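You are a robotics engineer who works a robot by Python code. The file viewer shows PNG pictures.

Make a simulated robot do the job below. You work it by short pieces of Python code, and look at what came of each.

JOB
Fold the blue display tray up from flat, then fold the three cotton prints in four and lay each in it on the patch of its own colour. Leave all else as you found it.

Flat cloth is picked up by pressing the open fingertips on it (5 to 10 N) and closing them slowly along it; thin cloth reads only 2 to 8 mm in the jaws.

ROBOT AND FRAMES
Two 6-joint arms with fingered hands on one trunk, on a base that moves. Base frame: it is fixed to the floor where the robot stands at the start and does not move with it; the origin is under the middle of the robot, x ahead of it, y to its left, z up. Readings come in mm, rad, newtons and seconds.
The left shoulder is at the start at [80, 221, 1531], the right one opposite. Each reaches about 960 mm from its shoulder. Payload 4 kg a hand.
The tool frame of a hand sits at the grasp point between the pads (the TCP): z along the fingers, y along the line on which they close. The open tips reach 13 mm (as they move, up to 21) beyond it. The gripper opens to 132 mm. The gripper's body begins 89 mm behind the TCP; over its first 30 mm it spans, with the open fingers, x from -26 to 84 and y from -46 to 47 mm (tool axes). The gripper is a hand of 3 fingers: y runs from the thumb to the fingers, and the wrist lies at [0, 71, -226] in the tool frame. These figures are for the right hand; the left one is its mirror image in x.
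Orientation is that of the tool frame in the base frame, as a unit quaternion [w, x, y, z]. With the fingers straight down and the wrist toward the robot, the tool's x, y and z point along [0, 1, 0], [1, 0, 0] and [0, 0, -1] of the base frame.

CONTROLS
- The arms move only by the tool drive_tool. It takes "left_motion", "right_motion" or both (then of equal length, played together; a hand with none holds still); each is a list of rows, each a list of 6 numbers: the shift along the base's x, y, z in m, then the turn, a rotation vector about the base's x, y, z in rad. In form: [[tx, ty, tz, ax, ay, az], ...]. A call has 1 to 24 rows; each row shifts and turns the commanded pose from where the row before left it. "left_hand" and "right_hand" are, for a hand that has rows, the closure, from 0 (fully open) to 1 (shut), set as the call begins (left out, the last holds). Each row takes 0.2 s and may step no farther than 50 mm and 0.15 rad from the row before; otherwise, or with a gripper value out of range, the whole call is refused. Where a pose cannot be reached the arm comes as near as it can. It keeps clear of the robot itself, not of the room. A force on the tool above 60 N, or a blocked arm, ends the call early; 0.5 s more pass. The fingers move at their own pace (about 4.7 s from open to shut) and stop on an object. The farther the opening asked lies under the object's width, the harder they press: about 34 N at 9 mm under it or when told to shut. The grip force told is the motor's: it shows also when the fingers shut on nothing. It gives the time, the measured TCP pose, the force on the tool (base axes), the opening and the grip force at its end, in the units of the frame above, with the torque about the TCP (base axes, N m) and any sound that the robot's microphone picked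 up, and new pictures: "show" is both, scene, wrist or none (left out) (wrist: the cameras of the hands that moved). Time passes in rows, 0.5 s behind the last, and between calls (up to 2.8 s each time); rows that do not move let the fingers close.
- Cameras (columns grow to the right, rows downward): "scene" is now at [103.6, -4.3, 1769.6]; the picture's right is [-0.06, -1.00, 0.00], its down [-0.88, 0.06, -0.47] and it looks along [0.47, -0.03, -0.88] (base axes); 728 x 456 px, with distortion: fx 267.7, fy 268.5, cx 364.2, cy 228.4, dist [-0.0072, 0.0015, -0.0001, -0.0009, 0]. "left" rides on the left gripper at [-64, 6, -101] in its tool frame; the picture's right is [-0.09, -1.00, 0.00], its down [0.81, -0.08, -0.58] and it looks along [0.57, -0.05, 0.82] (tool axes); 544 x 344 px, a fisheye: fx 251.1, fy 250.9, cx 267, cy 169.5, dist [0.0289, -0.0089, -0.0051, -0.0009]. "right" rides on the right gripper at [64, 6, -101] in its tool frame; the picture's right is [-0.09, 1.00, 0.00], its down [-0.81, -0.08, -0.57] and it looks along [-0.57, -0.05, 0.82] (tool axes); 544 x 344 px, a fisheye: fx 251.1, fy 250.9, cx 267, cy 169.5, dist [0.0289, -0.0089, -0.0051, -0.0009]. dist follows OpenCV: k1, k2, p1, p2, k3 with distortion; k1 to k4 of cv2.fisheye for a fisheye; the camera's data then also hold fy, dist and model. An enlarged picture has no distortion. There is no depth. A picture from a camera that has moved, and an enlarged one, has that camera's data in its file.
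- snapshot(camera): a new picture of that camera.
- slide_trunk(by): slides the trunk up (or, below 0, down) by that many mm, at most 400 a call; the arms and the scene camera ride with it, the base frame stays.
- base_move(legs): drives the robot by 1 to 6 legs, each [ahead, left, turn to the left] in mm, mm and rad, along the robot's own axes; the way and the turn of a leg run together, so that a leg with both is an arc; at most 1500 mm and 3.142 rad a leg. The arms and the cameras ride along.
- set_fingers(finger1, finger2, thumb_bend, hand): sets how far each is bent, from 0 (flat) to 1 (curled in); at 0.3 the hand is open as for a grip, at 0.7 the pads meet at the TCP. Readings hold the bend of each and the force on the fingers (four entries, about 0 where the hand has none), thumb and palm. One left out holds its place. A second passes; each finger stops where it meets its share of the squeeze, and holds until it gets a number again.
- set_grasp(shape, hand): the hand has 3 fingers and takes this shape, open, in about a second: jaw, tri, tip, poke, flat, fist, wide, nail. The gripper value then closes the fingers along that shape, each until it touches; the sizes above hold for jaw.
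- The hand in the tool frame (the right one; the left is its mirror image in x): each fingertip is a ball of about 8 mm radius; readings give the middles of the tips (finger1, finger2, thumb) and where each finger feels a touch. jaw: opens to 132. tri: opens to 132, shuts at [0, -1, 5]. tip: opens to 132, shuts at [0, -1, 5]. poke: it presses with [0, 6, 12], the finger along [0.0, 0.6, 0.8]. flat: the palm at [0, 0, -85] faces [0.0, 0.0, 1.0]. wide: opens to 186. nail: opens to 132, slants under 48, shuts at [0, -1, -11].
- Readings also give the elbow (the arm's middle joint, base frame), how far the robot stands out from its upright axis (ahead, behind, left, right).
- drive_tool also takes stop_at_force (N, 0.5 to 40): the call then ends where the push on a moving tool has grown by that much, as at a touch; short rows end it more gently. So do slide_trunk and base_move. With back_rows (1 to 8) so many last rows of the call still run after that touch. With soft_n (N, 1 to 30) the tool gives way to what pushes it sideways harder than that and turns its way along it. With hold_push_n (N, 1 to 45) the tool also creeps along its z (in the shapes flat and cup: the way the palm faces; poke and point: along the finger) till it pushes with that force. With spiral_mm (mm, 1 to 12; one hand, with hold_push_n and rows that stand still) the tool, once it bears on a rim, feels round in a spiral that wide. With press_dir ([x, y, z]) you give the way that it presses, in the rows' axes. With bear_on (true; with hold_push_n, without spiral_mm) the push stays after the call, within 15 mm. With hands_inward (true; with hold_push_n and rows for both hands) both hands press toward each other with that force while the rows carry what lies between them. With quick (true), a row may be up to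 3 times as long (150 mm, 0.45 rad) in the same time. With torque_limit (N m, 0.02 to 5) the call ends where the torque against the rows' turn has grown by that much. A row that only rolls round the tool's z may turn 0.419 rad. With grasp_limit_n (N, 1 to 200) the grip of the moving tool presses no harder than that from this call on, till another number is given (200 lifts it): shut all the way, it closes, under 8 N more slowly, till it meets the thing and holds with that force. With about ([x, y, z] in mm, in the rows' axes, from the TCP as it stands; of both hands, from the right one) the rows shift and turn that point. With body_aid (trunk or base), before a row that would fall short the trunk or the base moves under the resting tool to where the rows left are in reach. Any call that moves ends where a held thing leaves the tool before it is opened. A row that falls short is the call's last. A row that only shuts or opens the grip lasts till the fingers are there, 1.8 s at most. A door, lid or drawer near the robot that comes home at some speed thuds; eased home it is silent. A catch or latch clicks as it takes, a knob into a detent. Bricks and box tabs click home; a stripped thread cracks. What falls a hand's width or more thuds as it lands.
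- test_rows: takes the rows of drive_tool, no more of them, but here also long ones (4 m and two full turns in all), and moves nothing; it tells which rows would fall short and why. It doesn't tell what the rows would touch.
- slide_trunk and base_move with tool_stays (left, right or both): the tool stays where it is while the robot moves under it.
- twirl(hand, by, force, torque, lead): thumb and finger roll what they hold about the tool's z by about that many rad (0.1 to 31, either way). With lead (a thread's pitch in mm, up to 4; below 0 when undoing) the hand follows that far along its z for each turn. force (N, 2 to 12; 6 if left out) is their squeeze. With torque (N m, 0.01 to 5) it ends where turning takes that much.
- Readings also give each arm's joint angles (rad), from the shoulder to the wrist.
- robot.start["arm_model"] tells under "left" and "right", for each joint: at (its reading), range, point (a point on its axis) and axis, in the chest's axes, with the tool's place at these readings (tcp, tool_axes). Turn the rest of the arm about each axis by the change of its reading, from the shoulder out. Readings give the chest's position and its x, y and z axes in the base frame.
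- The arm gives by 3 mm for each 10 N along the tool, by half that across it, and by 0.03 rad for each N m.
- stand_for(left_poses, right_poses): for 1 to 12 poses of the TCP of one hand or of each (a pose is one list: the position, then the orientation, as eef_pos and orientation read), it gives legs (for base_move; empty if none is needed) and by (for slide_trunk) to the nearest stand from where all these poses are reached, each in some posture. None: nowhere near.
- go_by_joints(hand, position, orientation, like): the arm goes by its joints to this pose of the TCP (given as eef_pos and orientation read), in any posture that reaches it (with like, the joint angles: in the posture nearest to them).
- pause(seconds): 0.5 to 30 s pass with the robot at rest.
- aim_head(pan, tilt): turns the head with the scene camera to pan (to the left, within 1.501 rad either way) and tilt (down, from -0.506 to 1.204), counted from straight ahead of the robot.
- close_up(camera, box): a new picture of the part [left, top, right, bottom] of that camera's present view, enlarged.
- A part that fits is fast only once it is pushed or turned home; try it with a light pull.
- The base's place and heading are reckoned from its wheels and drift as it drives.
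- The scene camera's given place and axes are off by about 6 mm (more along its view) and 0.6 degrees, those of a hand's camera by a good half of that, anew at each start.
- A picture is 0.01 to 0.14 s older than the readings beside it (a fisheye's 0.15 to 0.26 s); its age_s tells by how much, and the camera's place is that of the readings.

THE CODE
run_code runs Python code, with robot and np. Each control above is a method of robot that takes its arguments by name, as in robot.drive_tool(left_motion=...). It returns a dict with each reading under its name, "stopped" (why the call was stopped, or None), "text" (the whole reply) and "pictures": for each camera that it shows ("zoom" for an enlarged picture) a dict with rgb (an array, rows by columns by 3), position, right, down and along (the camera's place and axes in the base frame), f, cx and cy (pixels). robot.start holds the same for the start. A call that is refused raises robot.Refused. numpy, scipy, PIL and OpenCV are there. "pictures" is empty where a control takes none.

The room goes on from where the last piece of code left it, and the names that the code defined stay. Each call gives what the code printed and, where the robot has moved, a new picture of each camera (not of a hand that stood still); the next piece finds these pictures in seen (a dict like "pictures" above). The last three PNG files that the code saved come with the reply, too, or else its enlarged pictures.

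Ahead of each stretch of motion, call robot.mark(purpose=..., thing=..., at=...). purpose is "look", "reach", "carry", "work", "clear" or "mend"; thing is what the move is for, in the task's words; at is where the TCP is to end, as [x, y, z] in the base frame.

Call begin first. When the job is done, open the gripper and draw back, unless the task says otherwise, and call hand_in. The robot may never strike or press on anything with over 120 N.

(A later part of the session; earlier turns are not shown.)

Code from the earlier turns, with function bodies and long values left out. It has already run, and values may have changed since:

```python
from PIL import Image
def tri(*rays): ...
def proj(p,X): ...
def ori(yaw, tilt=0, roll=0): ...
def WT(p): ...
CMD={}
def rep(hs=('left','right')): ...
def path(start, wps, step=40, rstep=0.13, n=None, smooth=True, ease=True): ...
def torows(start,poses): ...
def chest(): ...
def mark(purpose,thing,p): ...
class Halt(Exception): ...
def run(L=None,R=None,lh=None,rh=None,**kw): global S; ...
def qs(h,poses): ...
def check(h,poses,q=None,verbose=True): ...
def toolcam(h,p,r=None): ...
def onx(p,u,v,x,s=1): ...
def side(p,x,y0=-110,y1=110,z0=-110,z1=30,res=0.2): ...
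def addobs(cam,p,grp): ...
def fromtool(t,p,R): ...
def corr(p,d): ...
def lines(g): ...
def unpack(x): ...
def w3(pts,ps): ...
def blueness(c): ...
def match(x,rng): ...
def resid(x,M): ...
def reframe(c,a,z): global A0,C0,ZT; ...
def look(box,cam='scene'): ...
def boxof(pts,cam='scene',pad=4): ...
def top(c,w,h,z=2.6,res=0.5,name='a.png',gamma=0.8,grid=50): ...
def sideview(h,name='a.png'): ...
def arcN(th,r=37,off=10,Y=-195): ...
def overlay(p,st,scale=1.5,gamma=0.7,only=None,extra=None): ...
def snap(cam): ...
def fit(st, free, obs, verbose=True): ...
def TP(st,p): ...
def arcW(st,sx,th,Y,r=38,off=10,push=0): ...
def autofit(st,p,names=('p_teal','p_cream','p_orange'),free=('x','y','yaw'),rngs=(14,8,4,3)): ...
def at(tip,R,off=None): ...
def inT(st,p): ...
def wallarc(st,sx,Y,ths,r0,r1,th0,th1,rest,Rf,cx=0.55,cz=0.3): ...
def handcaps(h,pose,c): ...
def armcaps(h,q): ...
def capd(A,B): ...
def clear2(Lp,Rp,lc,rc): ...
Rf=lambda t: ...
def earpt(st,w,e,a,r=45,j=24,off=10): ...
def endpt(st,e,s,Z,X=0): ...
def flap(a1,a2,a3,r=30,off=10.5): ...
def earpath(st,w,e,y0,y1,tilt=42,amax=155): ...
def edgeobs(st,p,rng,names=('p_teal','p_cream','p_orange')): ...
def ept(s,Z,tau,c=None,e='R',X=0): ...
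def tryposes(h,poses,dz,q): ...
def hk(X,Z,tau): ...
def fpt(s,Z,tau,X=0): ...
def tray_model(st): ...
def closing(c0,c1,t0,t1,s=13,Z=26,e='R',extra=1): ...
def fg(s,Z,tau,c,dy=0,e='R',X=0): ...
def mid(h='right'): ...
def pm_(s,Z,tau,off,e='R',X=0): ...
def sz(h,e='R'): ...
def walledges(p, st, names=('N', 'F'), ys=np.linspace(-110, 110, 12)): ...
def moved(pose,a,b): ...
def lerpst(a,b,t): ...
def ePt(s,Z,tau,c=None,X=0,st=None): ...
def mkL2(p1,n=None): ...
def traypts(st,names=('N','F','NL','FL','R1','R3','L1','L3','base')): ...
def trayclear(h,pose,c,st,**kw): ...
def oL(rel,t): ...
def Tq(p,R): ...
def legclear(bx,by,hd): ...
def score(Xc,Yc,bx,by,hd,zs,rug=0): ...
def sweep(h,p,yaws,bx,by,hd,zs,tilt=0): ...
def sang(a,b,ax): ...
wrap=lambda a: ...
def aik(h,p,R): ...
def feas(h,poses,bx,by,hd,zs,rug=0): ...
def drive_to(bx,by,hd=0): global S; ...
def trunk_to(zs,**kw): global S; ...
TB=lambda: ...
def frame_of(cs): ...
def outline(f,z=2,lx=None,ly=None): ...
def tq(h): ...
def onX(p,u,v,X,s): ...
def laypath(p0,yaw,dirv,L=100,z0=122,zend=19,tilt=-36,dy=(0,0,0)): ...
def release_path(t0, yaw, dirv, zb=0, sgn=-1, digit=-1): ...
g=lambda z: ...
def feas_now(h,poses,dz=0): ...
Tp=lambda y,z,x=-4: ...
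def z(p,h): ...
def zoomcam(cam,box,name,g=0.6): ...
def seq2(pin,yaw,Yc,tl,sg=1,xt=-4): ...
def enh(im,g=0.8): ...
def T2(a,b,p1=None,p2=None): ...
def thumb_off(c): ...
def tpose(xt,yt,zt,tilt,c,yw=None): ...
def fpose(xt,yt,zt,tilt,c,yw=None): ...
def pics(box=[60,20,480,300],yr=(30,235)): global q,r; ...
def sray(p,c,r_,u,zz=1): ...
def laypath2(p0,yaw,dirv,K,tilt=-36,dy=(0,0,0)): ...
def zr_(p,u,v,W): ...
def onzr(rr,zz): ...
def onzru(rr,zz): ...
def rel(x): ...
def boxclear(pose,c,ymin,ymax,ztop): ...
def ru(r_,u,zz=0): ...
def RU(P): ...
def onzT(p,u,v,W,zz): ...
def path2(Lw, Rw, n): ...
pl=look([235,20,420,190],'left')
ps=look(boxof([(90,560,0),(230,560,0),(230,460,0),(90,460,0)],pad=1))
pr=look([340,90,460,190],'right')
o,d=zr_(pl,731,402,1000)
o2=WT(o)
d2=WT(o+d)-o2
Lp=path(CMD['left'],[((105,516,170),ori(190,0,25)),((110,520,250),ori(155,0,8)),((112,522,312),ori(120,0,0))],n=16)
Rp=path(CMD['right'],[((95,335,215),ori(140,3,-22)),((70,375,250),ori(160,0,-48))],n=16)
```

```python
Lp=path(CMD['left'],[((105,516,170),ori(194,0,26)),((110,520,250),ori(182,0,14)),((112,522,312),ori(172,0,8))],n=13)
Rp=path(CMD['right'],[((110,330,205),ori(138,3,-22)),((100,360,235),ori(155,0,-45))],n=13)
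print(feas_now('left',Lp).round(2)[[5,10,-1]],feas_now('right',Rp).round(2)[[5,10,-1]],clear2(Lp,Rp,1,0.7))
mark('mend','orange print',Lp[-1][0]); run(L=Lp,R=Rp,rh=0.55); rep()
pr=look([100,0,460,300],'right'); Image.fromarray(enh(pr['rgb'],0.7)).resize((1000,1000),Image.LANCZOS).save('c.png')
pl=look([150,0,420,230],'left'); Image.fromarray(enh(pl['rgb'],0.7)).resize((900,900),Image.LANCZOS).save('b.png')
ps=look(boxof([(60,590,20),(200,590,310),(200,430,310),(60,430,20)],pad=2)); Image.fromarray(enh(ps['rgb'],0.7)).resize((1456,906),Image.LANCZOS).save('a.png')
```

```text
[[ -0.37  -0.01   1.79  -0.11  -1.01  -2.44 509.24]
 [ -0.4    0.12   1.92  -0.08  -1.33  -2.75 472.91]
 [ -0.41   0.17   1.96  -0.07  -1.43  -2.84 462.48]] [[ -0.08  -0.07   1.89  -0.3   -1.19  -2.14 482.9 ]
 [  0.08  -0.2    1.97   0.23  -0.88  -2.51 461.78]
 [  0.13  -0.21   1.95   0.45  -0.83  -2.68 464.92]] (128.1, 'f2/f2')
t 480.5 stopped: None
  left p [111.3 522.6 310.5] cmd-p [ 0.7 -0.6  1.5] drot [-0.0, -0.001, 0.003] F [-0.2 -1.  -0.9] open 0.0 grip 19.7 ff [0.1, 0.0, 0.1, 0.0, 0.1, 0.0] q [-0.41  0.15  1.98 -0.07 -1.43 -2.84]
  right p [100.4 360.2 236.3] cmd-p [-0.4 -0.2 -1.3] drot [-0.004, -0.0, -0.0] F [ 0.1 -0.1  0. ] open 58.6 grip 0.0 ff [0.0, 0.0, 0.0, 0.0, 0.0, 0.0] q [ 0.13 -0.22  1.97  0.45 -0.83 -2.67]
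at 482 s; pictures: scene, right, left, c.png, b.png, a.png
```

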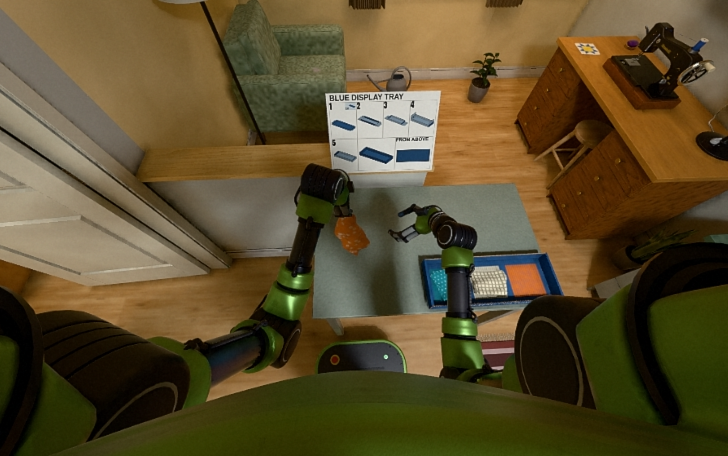

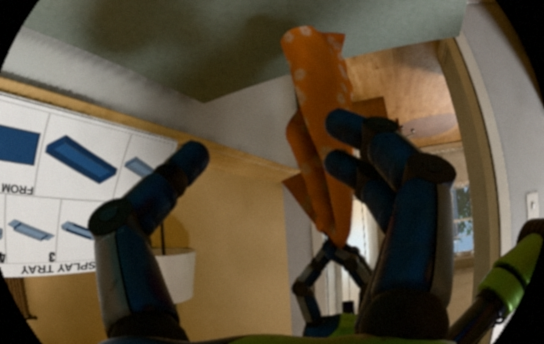

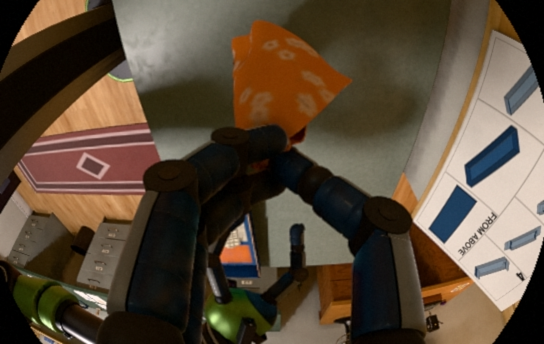

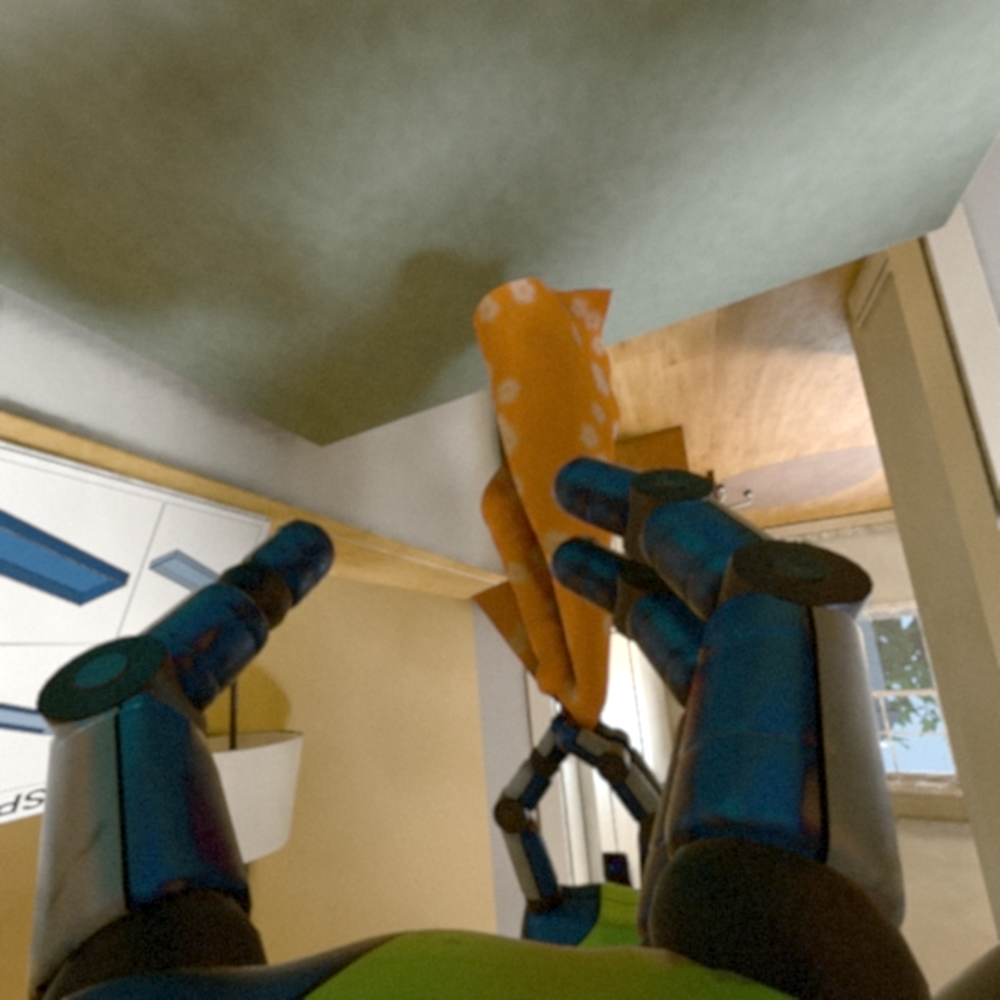

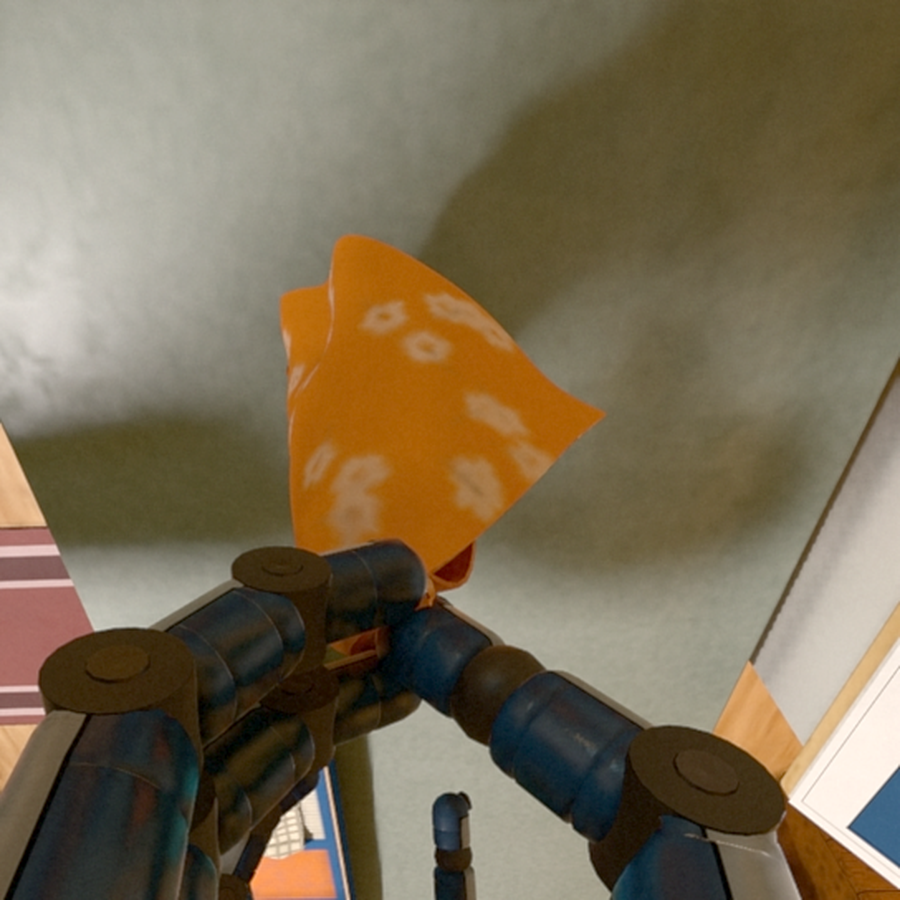

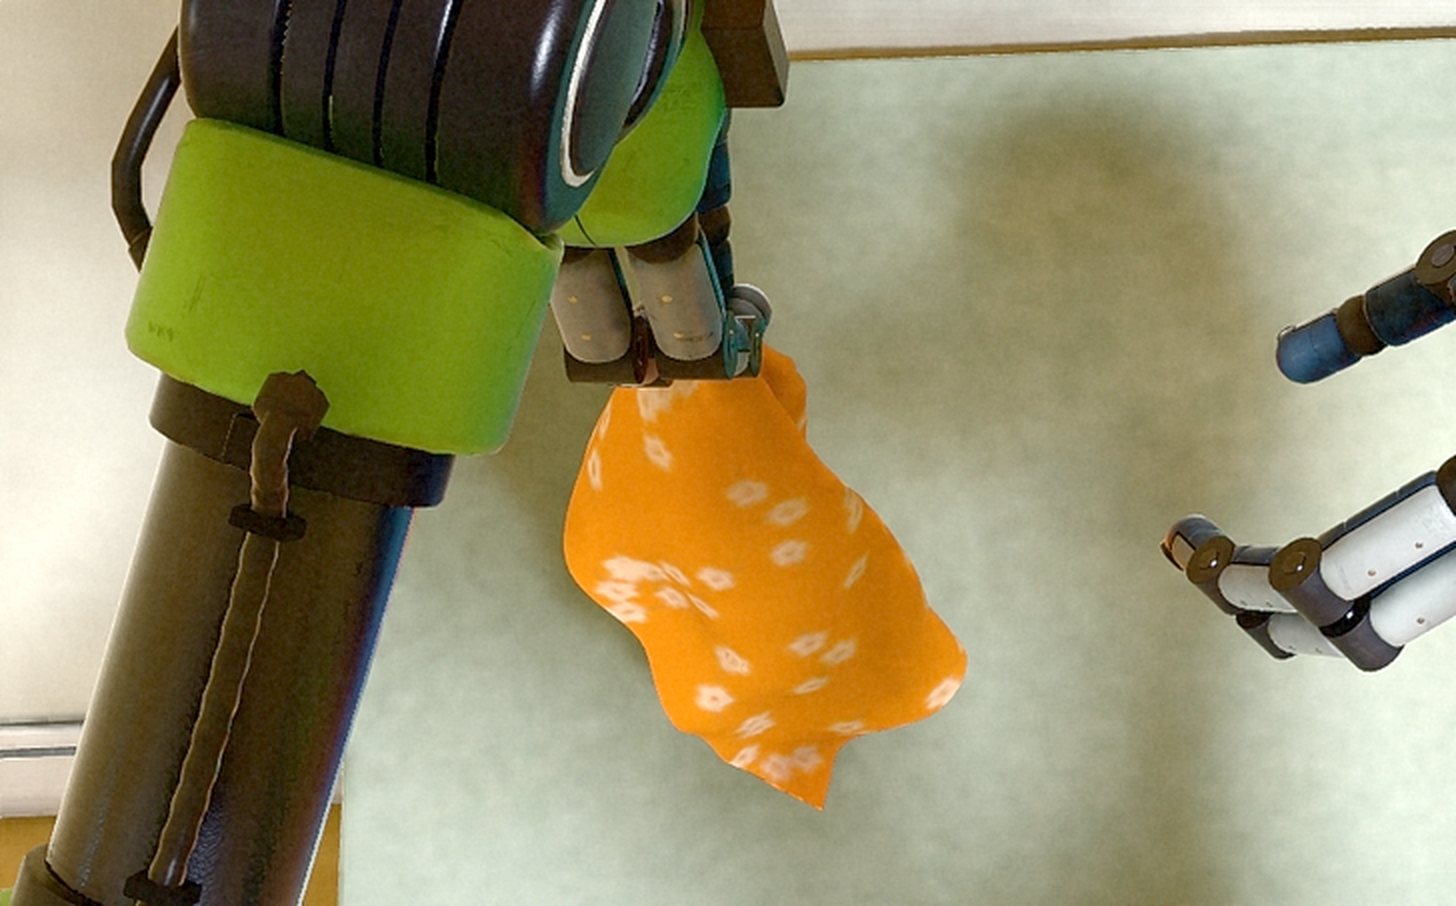

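```python
x,e=tri(zr_(pr,473,597,1000),zr_(pl,606,413,900)); print('T2c',WT(x).round(0),e)
x,e=tri(zr_(pr,610,290,1000),zr_(ps,822,808,1456)); print('bottom',WT(x).round(0),e); print(proj(pl,x)*900/544)
x,e=tri(zr_(pr,522,290,1000),zr_(ps,942,693,1456)); print('flower',WT(x).round(0),e)
pr2=look([255,70,375,260],'right'); Image.fromarray(enh(pr2['rgb'],0.6)[::-1,::-1]).resize((1088,1088),Image.LANCZOS).save('c.png')
pr3=look([260,10,370,110],'right'); Image.fromarray(enh(pr3['rgb'],0.6)[::-1,::-1]).resize((800,800),Image.LANCZOS).save('b.png')
```

```text
T2c [173. 532. 228.] [0.5, 0.5]
bottom [ 61. 494.  80.] [0.1, 0.1]
[[283.82 380.18]]
flower [ 96. 453.  92.] [1.2, 1.2]
at 482 s; pictures: c.png, b.png
```

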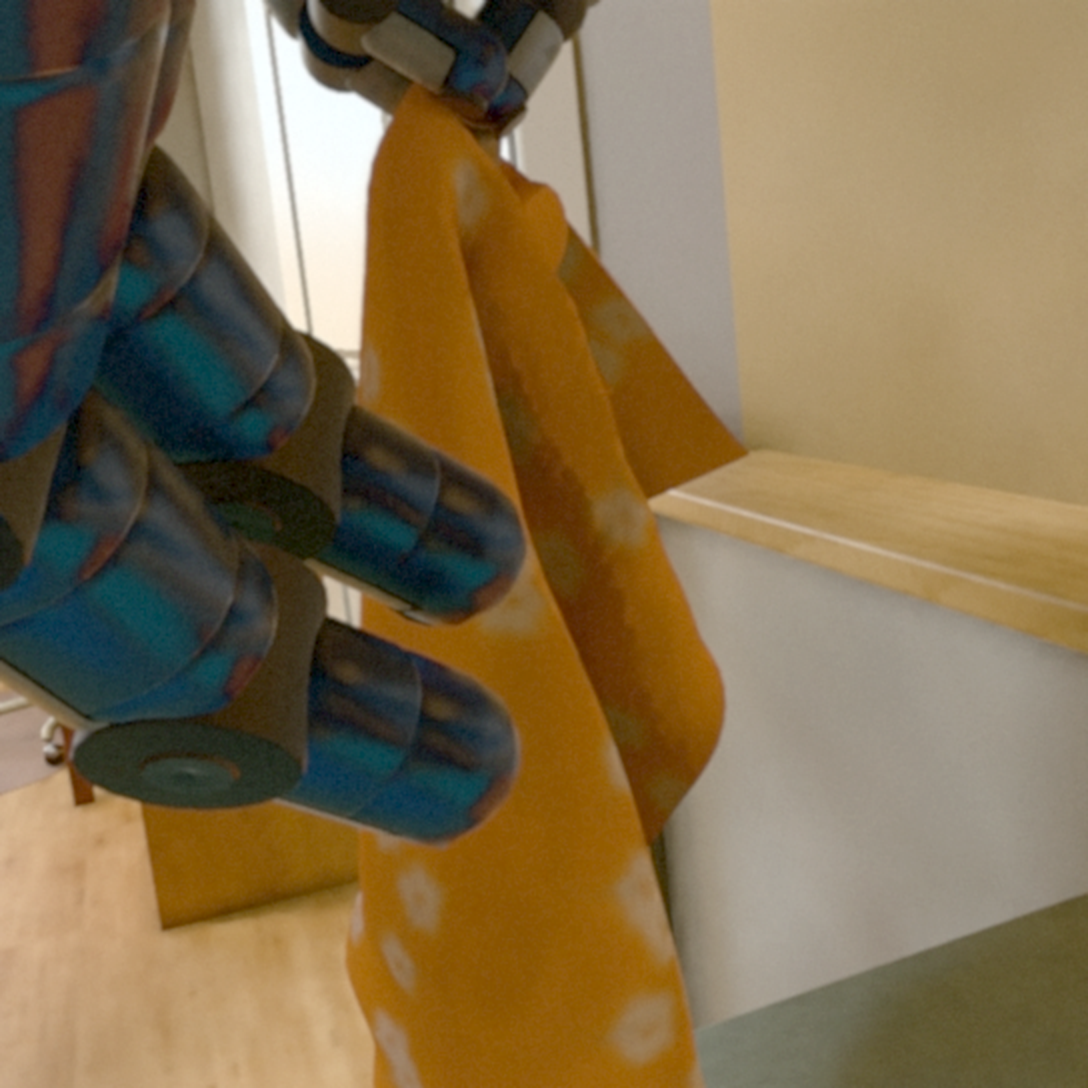

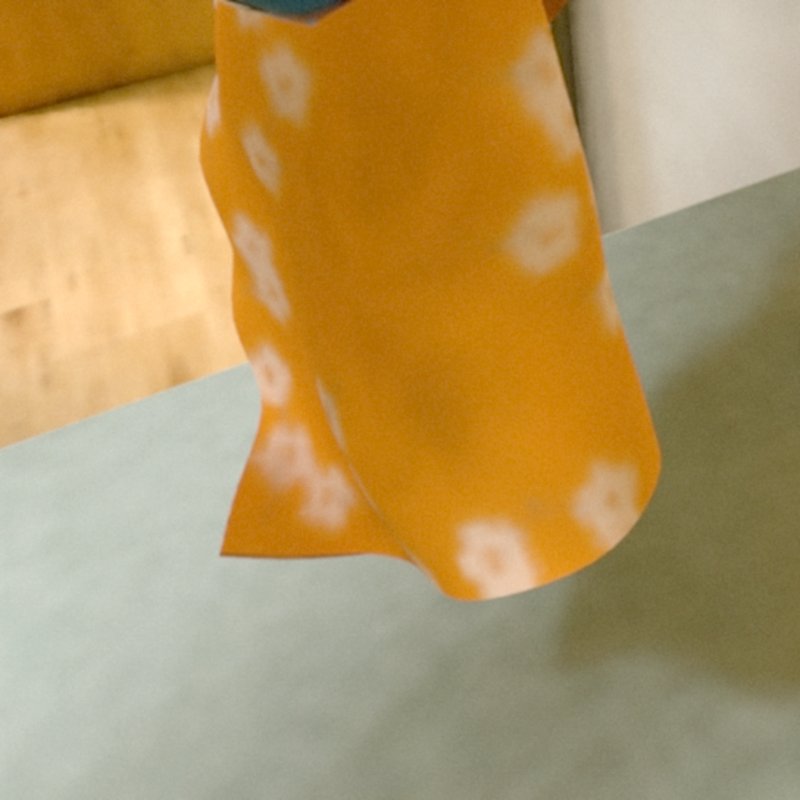

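```python
P3={}
for k,(a,b) in {'c':((220,554),(822,808)),'f1':((327,502),(805,757)),'f2':((288,457),(775,768)),'f3':((268,375),(745,757)),'cone':((497,558),(942,693))}.items():
    x,e=tri(zr_(pr3,799-a[0],799-a[1],800),zr_(ps,*b,1456)); P3[k]=WT(x); print(k,WT(x).round(1),e)
A=np.array([P3[k] for k in ('c','f1','f2','f3')]); u_,s_,vt=np.linalg.svd(A-A.mean(0)); print(s_.round(1),vt.round(2))
ps2=look(boxof([(40,560,80),(130,560,120),(130,430,120),(40,430,60)],pad=1)); Image.fromarray(enh(ps2['rgb'],1.1)).resize((1456,906),Image.LANCZOS).save('a.png')
```

```text
c [ 61.7 494.3  78.7] [0.0, 0.0]
f1 [ 80.6 499.2  76.8] [0.4, 0.4]
f2 [ 76.  509.2  80.5] [0.1, 0.1]
f3 [ 75.7 518.7  91.3] [0.0, 0.0]
cone [ 96.5 453.2  91. ] [0.9, 0.9]
[22.5 12.9  2.9] [[ 0.36  0.83  0.43]
 [-0.89  0.18  0.42]
 [ 0.27 -0.53  0.8 ]]
at 482 s; pictures: a.png
```

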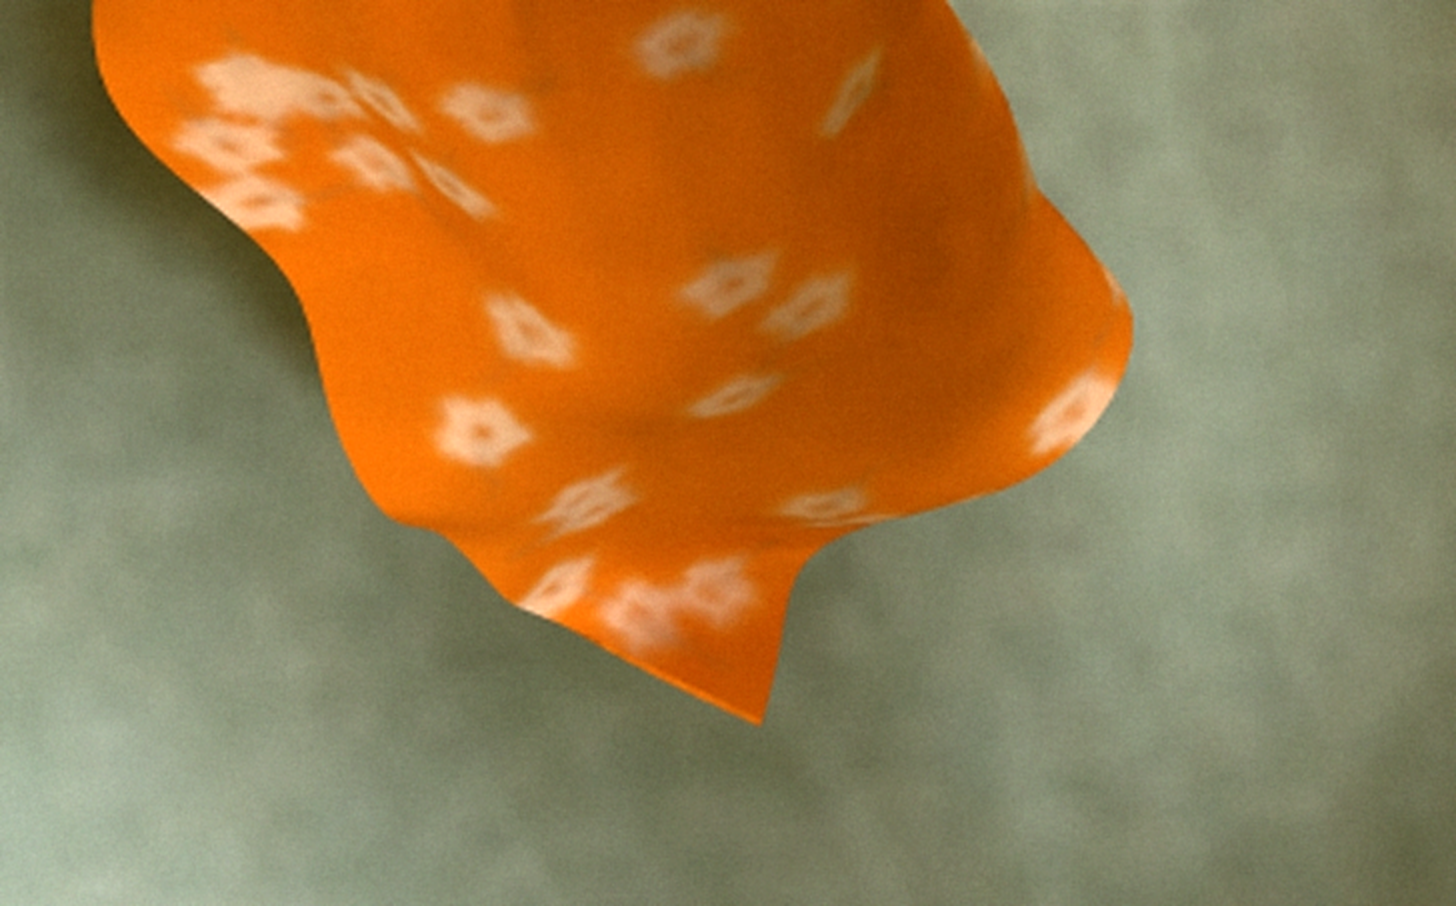

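```python
Lw=[((75,585,292),ori(178,0,6)),((52,622,258),ori(182,0,3)),((55,606,225),ori(182,0,2)),((66,563,180),ori(180,0,0)),((79,514,130),ori(178,0,0)),((92,467,80),ori(176,0,0)),((102,432,46),ori(175,0,0)),((108,410,30),ori(175,0,0))]
Lp=path(CMD['left'],Lw,step=28)
Rp=path(CMD['right'],[((140,300,232),ori(150,0,-30)),((190,225,215),ori(140,0,-15))],n=len(Lp)-4)
print(len(Lp),feas_now('left',Lp).round(2)[[3,6,10,-1]],feas_now('right',Rp).round(2)[[5,-1]],clear2(Lp,Rp,1,0.7))
```

```text
18 [[ -0.31  -0.03   2.12  -0.12  -1.4   -2.84 418.85]
 [ -0.35  -0.1    2.    -0.23  -1.24  -2.74 451.61]
 [ -0.52   0.01   1.67  -0.36  -1.07  -2.57 538.87]
 [ -0.7    0.38   0.81  -0.61  -0.69  -2.15 688.58]] [[  0.13  -0.07   1.91   0.15  -0.99  -2.58 477.02]
 [  0.13   0.15   1.68  -0.2   -1.11  -2.46 535.92]] (118.5, 'wrist/f0')
at 482 s; pictures: none, as the robot has not moved
```

```python
mark('mend','orange print',Lp[-1][0]); run(L=Lp[:-3],R=Rp,rh=0.75); rep()
pl=look([100,0,460,280],'left'); Image.fromarray(enh(pl['rgb'],0.7)).resize((900,900),Image.LANCZOS).save('b.png')
pr=look([200,0,544,300],'right'); Image.fromarray(enh(pr['rgb'],0.7)).resize((900,900),Image.LANCZOS).save('c.png')
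ps=top((90,510),340,300,z=4,res=0.35,name='a.png')
```

```text
t 486.0 stopped: None
  left p [ 92.7 459.1  69.9] cmd-p [1.6 0.  2. ] drot [-0.003, 0.001, -0.0] F [-0.1 -0.7  0. ] open 0.0 grip 20.1 ff [0.0, 0.0, 0.1, 0.0, 0.1, 0.0] q [-0.64  0.17  1.24 -0.48 -0.86 -2.36]
  right p [190.2 225.4 216.8] cmd-p [-0.2 -0.4 -1.8] drot [-0.002, 0.005, -0.003] F [-0.2  0.9 -0.4] open 33.1 grip 0.1 ff [0.1, 0.0, 0.0, 0.1, 0.0, 0.0] q [ 0.13  0.13  1.71 -0.19 -1.12 -2.46]
at 486 s; pictures: scene, right, left, b.png, c.png, a.png
```

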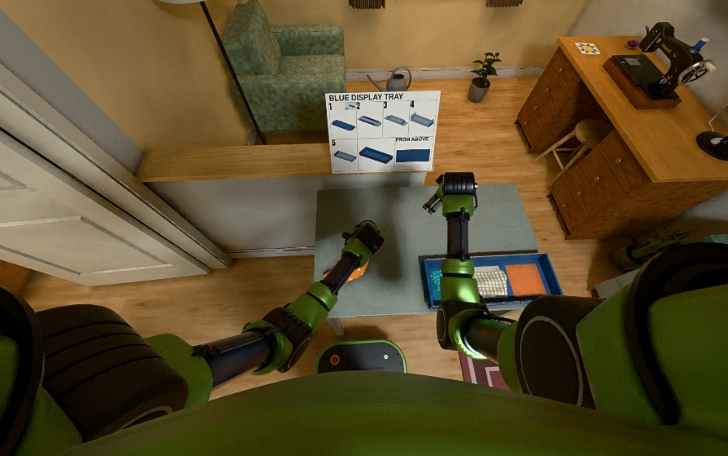

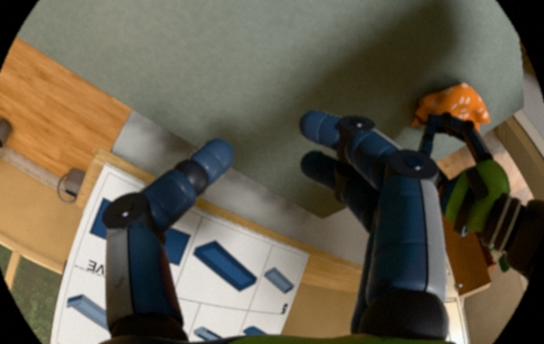

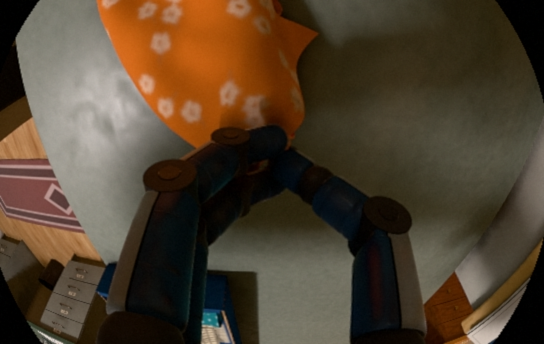

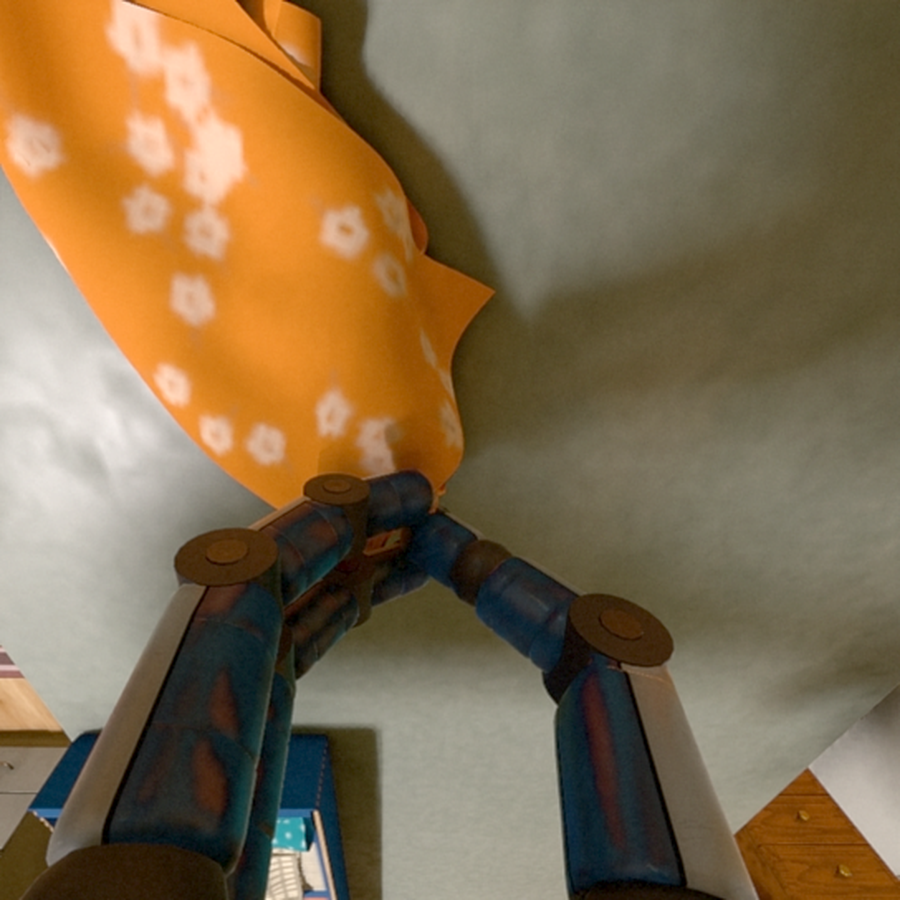

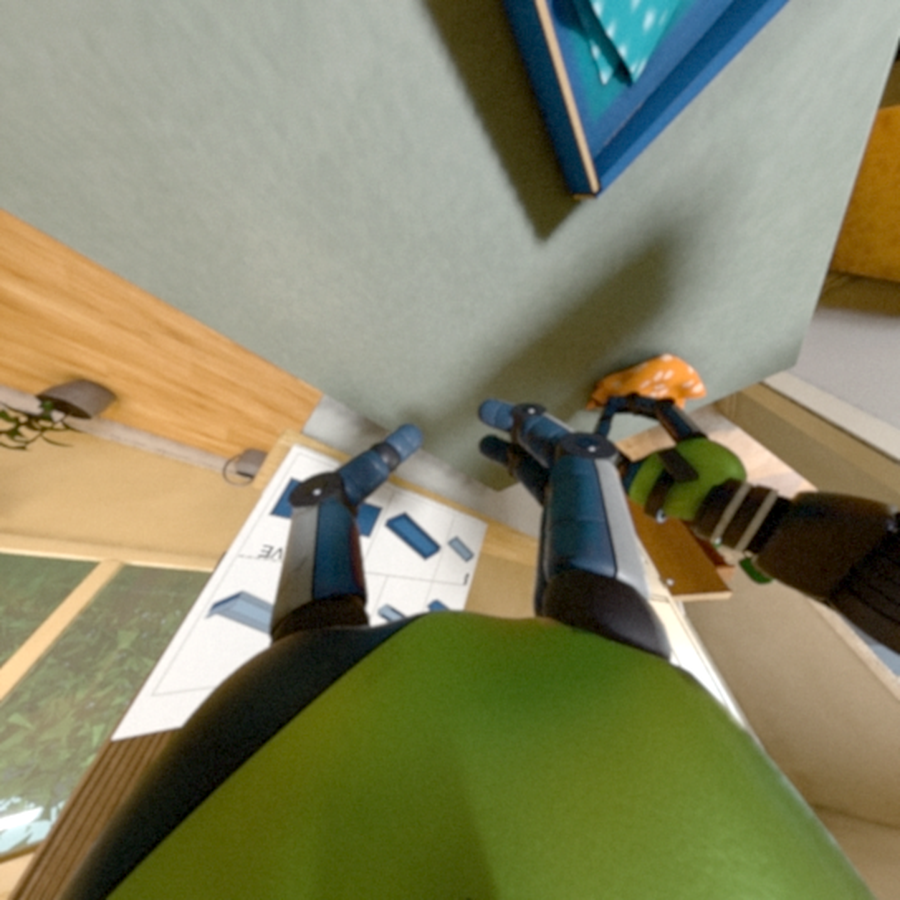

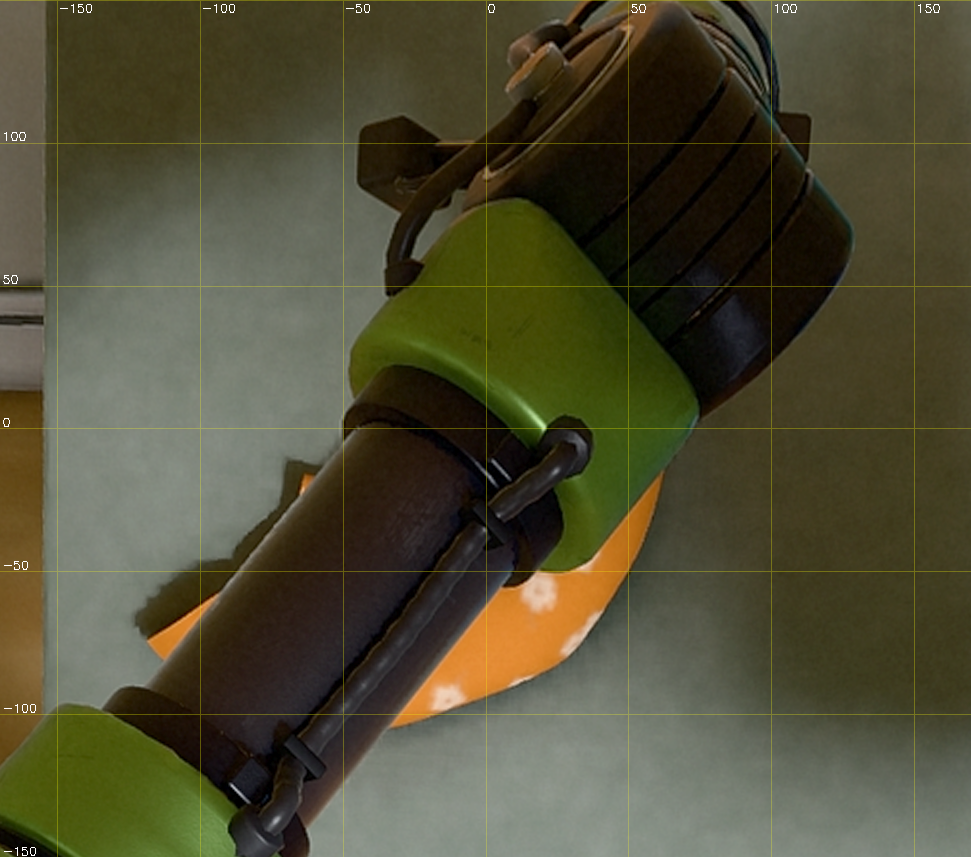

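```python
for zz in (2,10,20): print(onzT(pl,494,291,900,zz))
pr2=look([400,75,500,140],'right'); Image.fromarray(enh(pr2['rgb'],0.7)).resize((900,900),Image.LANCZOS).save('c.png')
pl2=look([230,0,380,160],'left'); Image.fromarray(enh(pl2['rgb'],0.7)).resize((900,900),Image.LANCZOS).save('b.png')
```

```text
[122.7 516.8   2. ]
[121.1 517.2  10. ]
[119.1 517.8  20. ]
at 486 s; pictures: c.png, b.png
```

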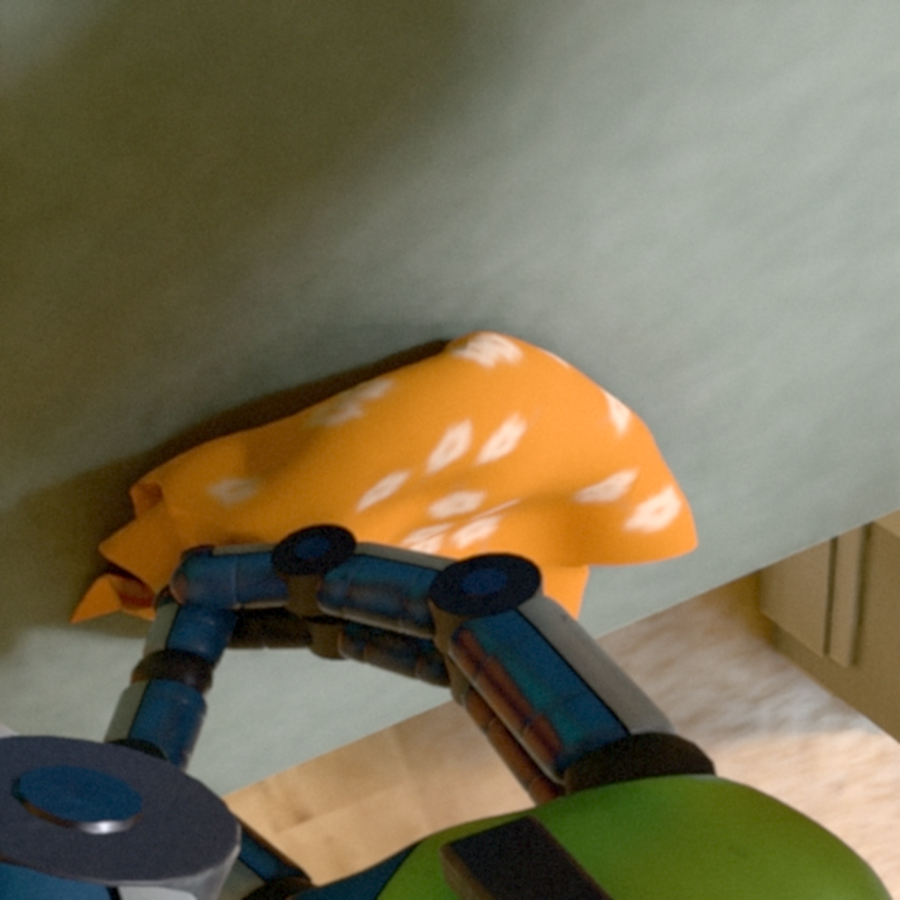

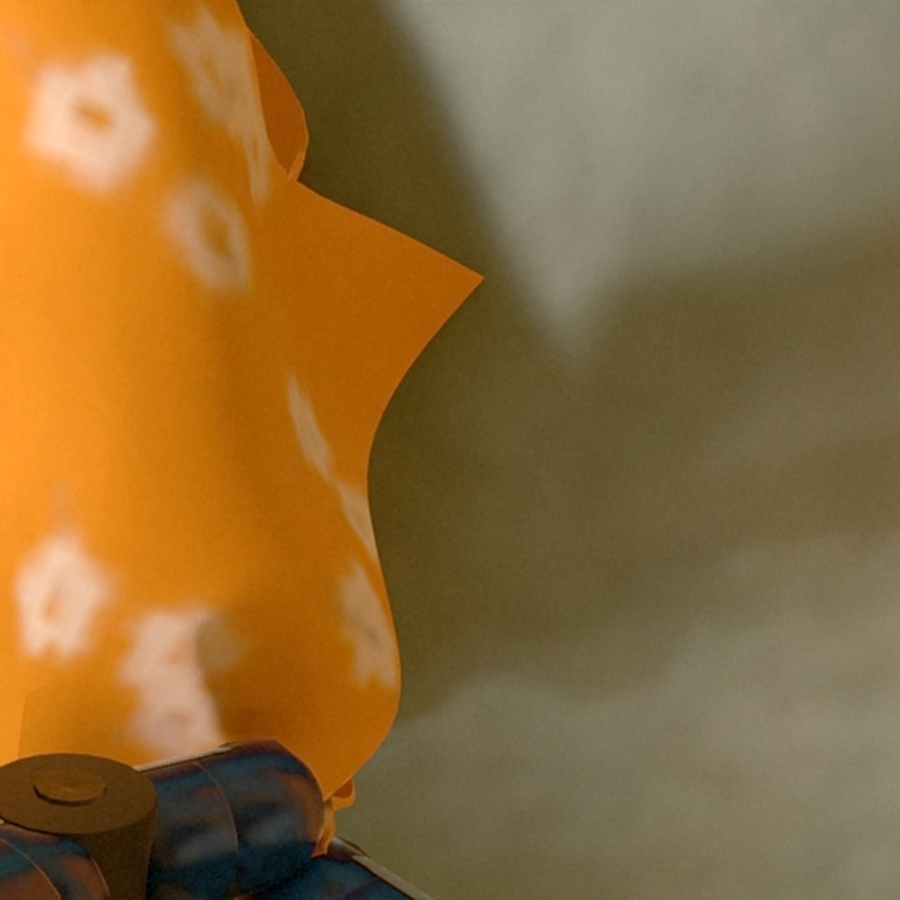

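```python
Lq=path(CMD['left'],[((75,444,46),ori(177,0,0)),((52,432,28),ori(180,0,0))],step=18)
mark('mend','orange print',Lq[-1][0]); run(L=Lq)
Lq=[CMD['left']]*2+path(CMD['left'],[((52,432,45),ori(180,0,0)),((50,470,110),ori(184,0,3)),((35,590,150),ori(190,0,6)),((20,680,160),ori(195,0,8))],step=42)
print(feas_now('left',Lq).round(2)[-1]); mark('clear','orange print',Lq[-1][0]); run(L=Lq,lh=0.75); rep(('left',))
pl=look([100,0,460,280],'left'); Image.fromarray(enh(pl['rgb'],0.7)).resize((900,900),Image.LANCZOS).save('b.png')
ps=top((60,520),300,260,z=4,res=0.3,name='a.png')
```

```text
[ -0.12  -0.28   1.98  -0.16  -1.01  -2.67 457.84]
t 491.2 stopped: None
  left p [ 18.7 681.  158.2] cmd-p [ 1.3 -1.   1.8] drot [-0.0, -0.003, -0.0] F [-0.2 -1.  -0.4] open 32.9 grip 0.0 ff [0.0, 0.1, 0.1, 0.1, 0.1, 0.1] q [-0.12 -0.29  1.99 -0.17 -1.   -2.67]
at 491 s; pictures: scene, left, b.png, a.png
```

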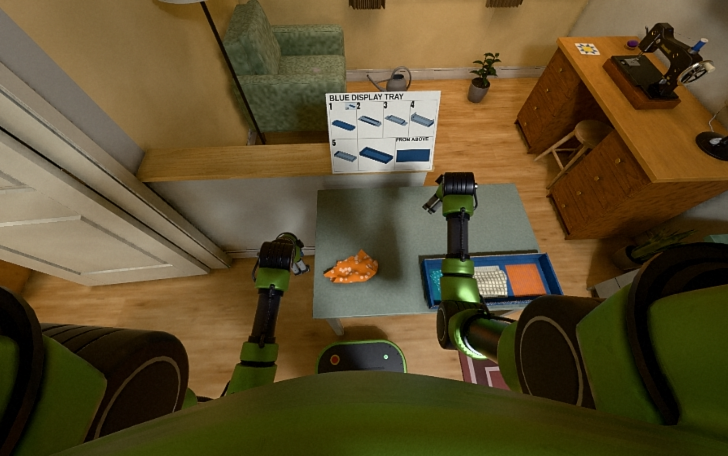

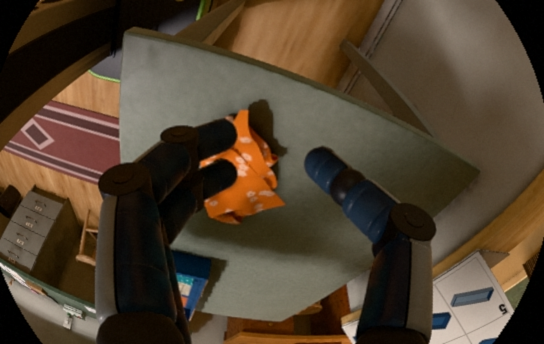

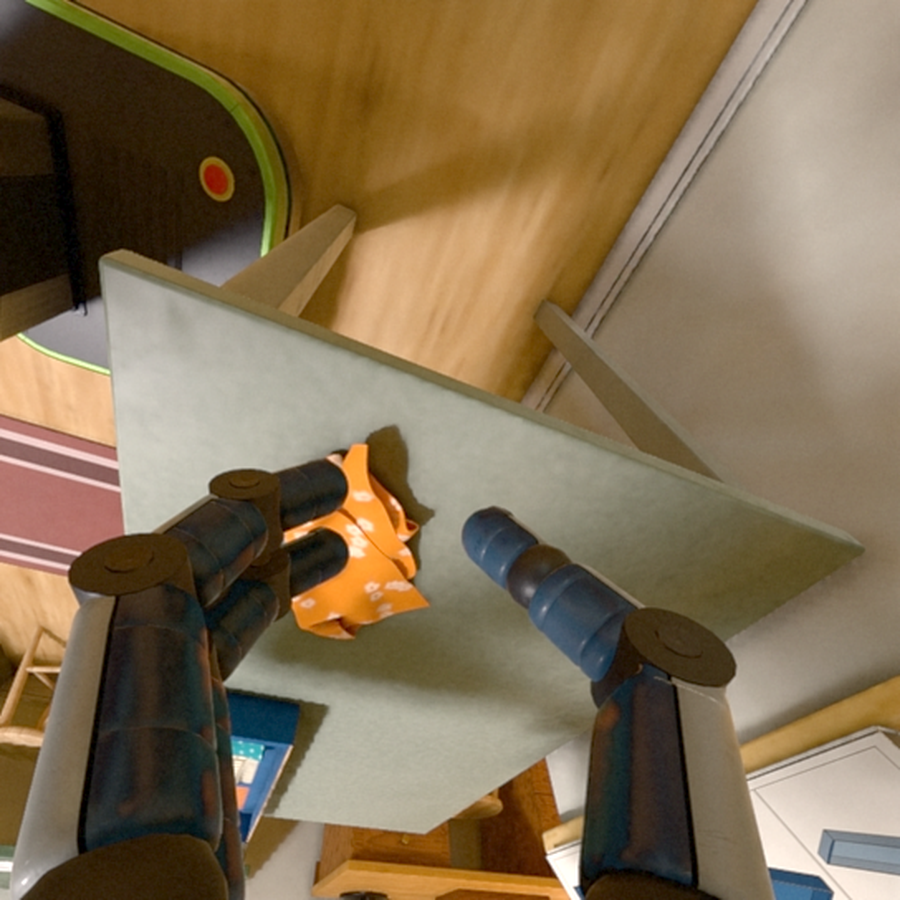

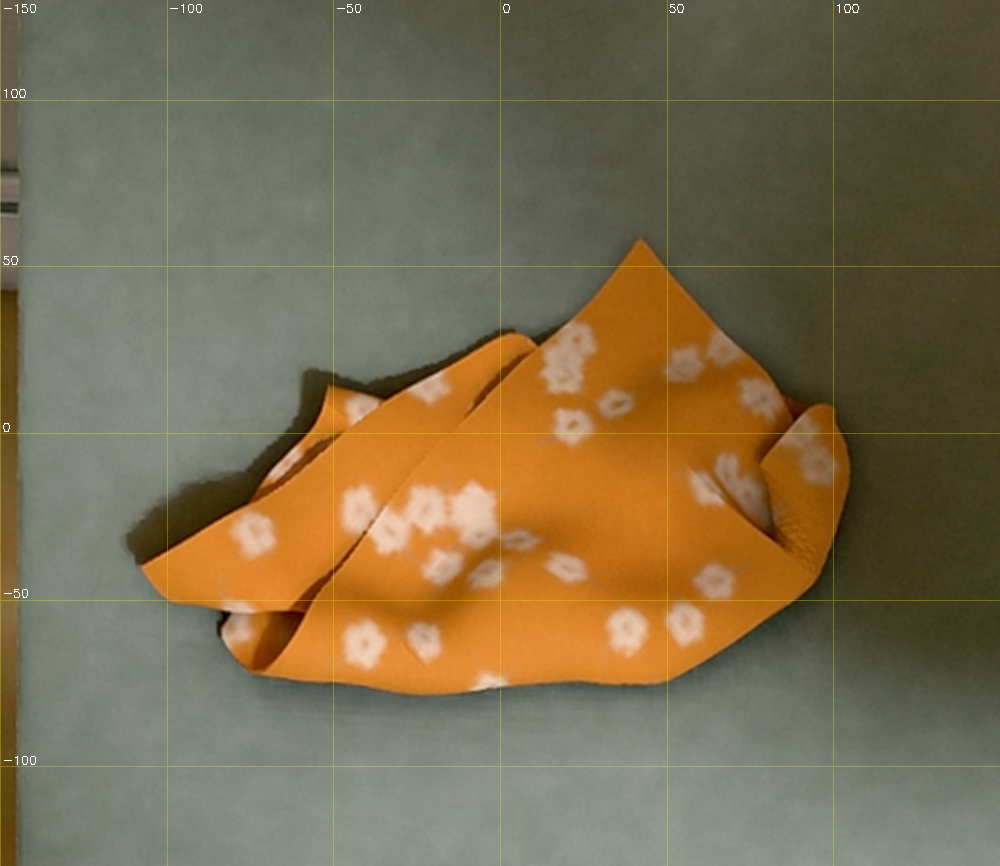

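```python
ps=look(boxof([(-25,640,0),(100,640,0),(100,520,0),(-25,520,0)],pad=1)); Image.fromarray(enh(ps['rgb'],0.7)).resize((1456,906),Image.LANCZOS).save('a.png')
pl=look([200,100,300,200],'left'); Image.fromarray(enh(pl['rgb'],0.7)).resize((1000,1000),Image.LANCZOS).save('b.png')
pr=look([400,75,500,140],'right'); Image.fromarray(enh(pr['rgb'],0.7)).resize((900,900),Image.LANCZOS).save('c.png')
```

```text
at 491 s; pictures: a.png, b.png, c.png
```

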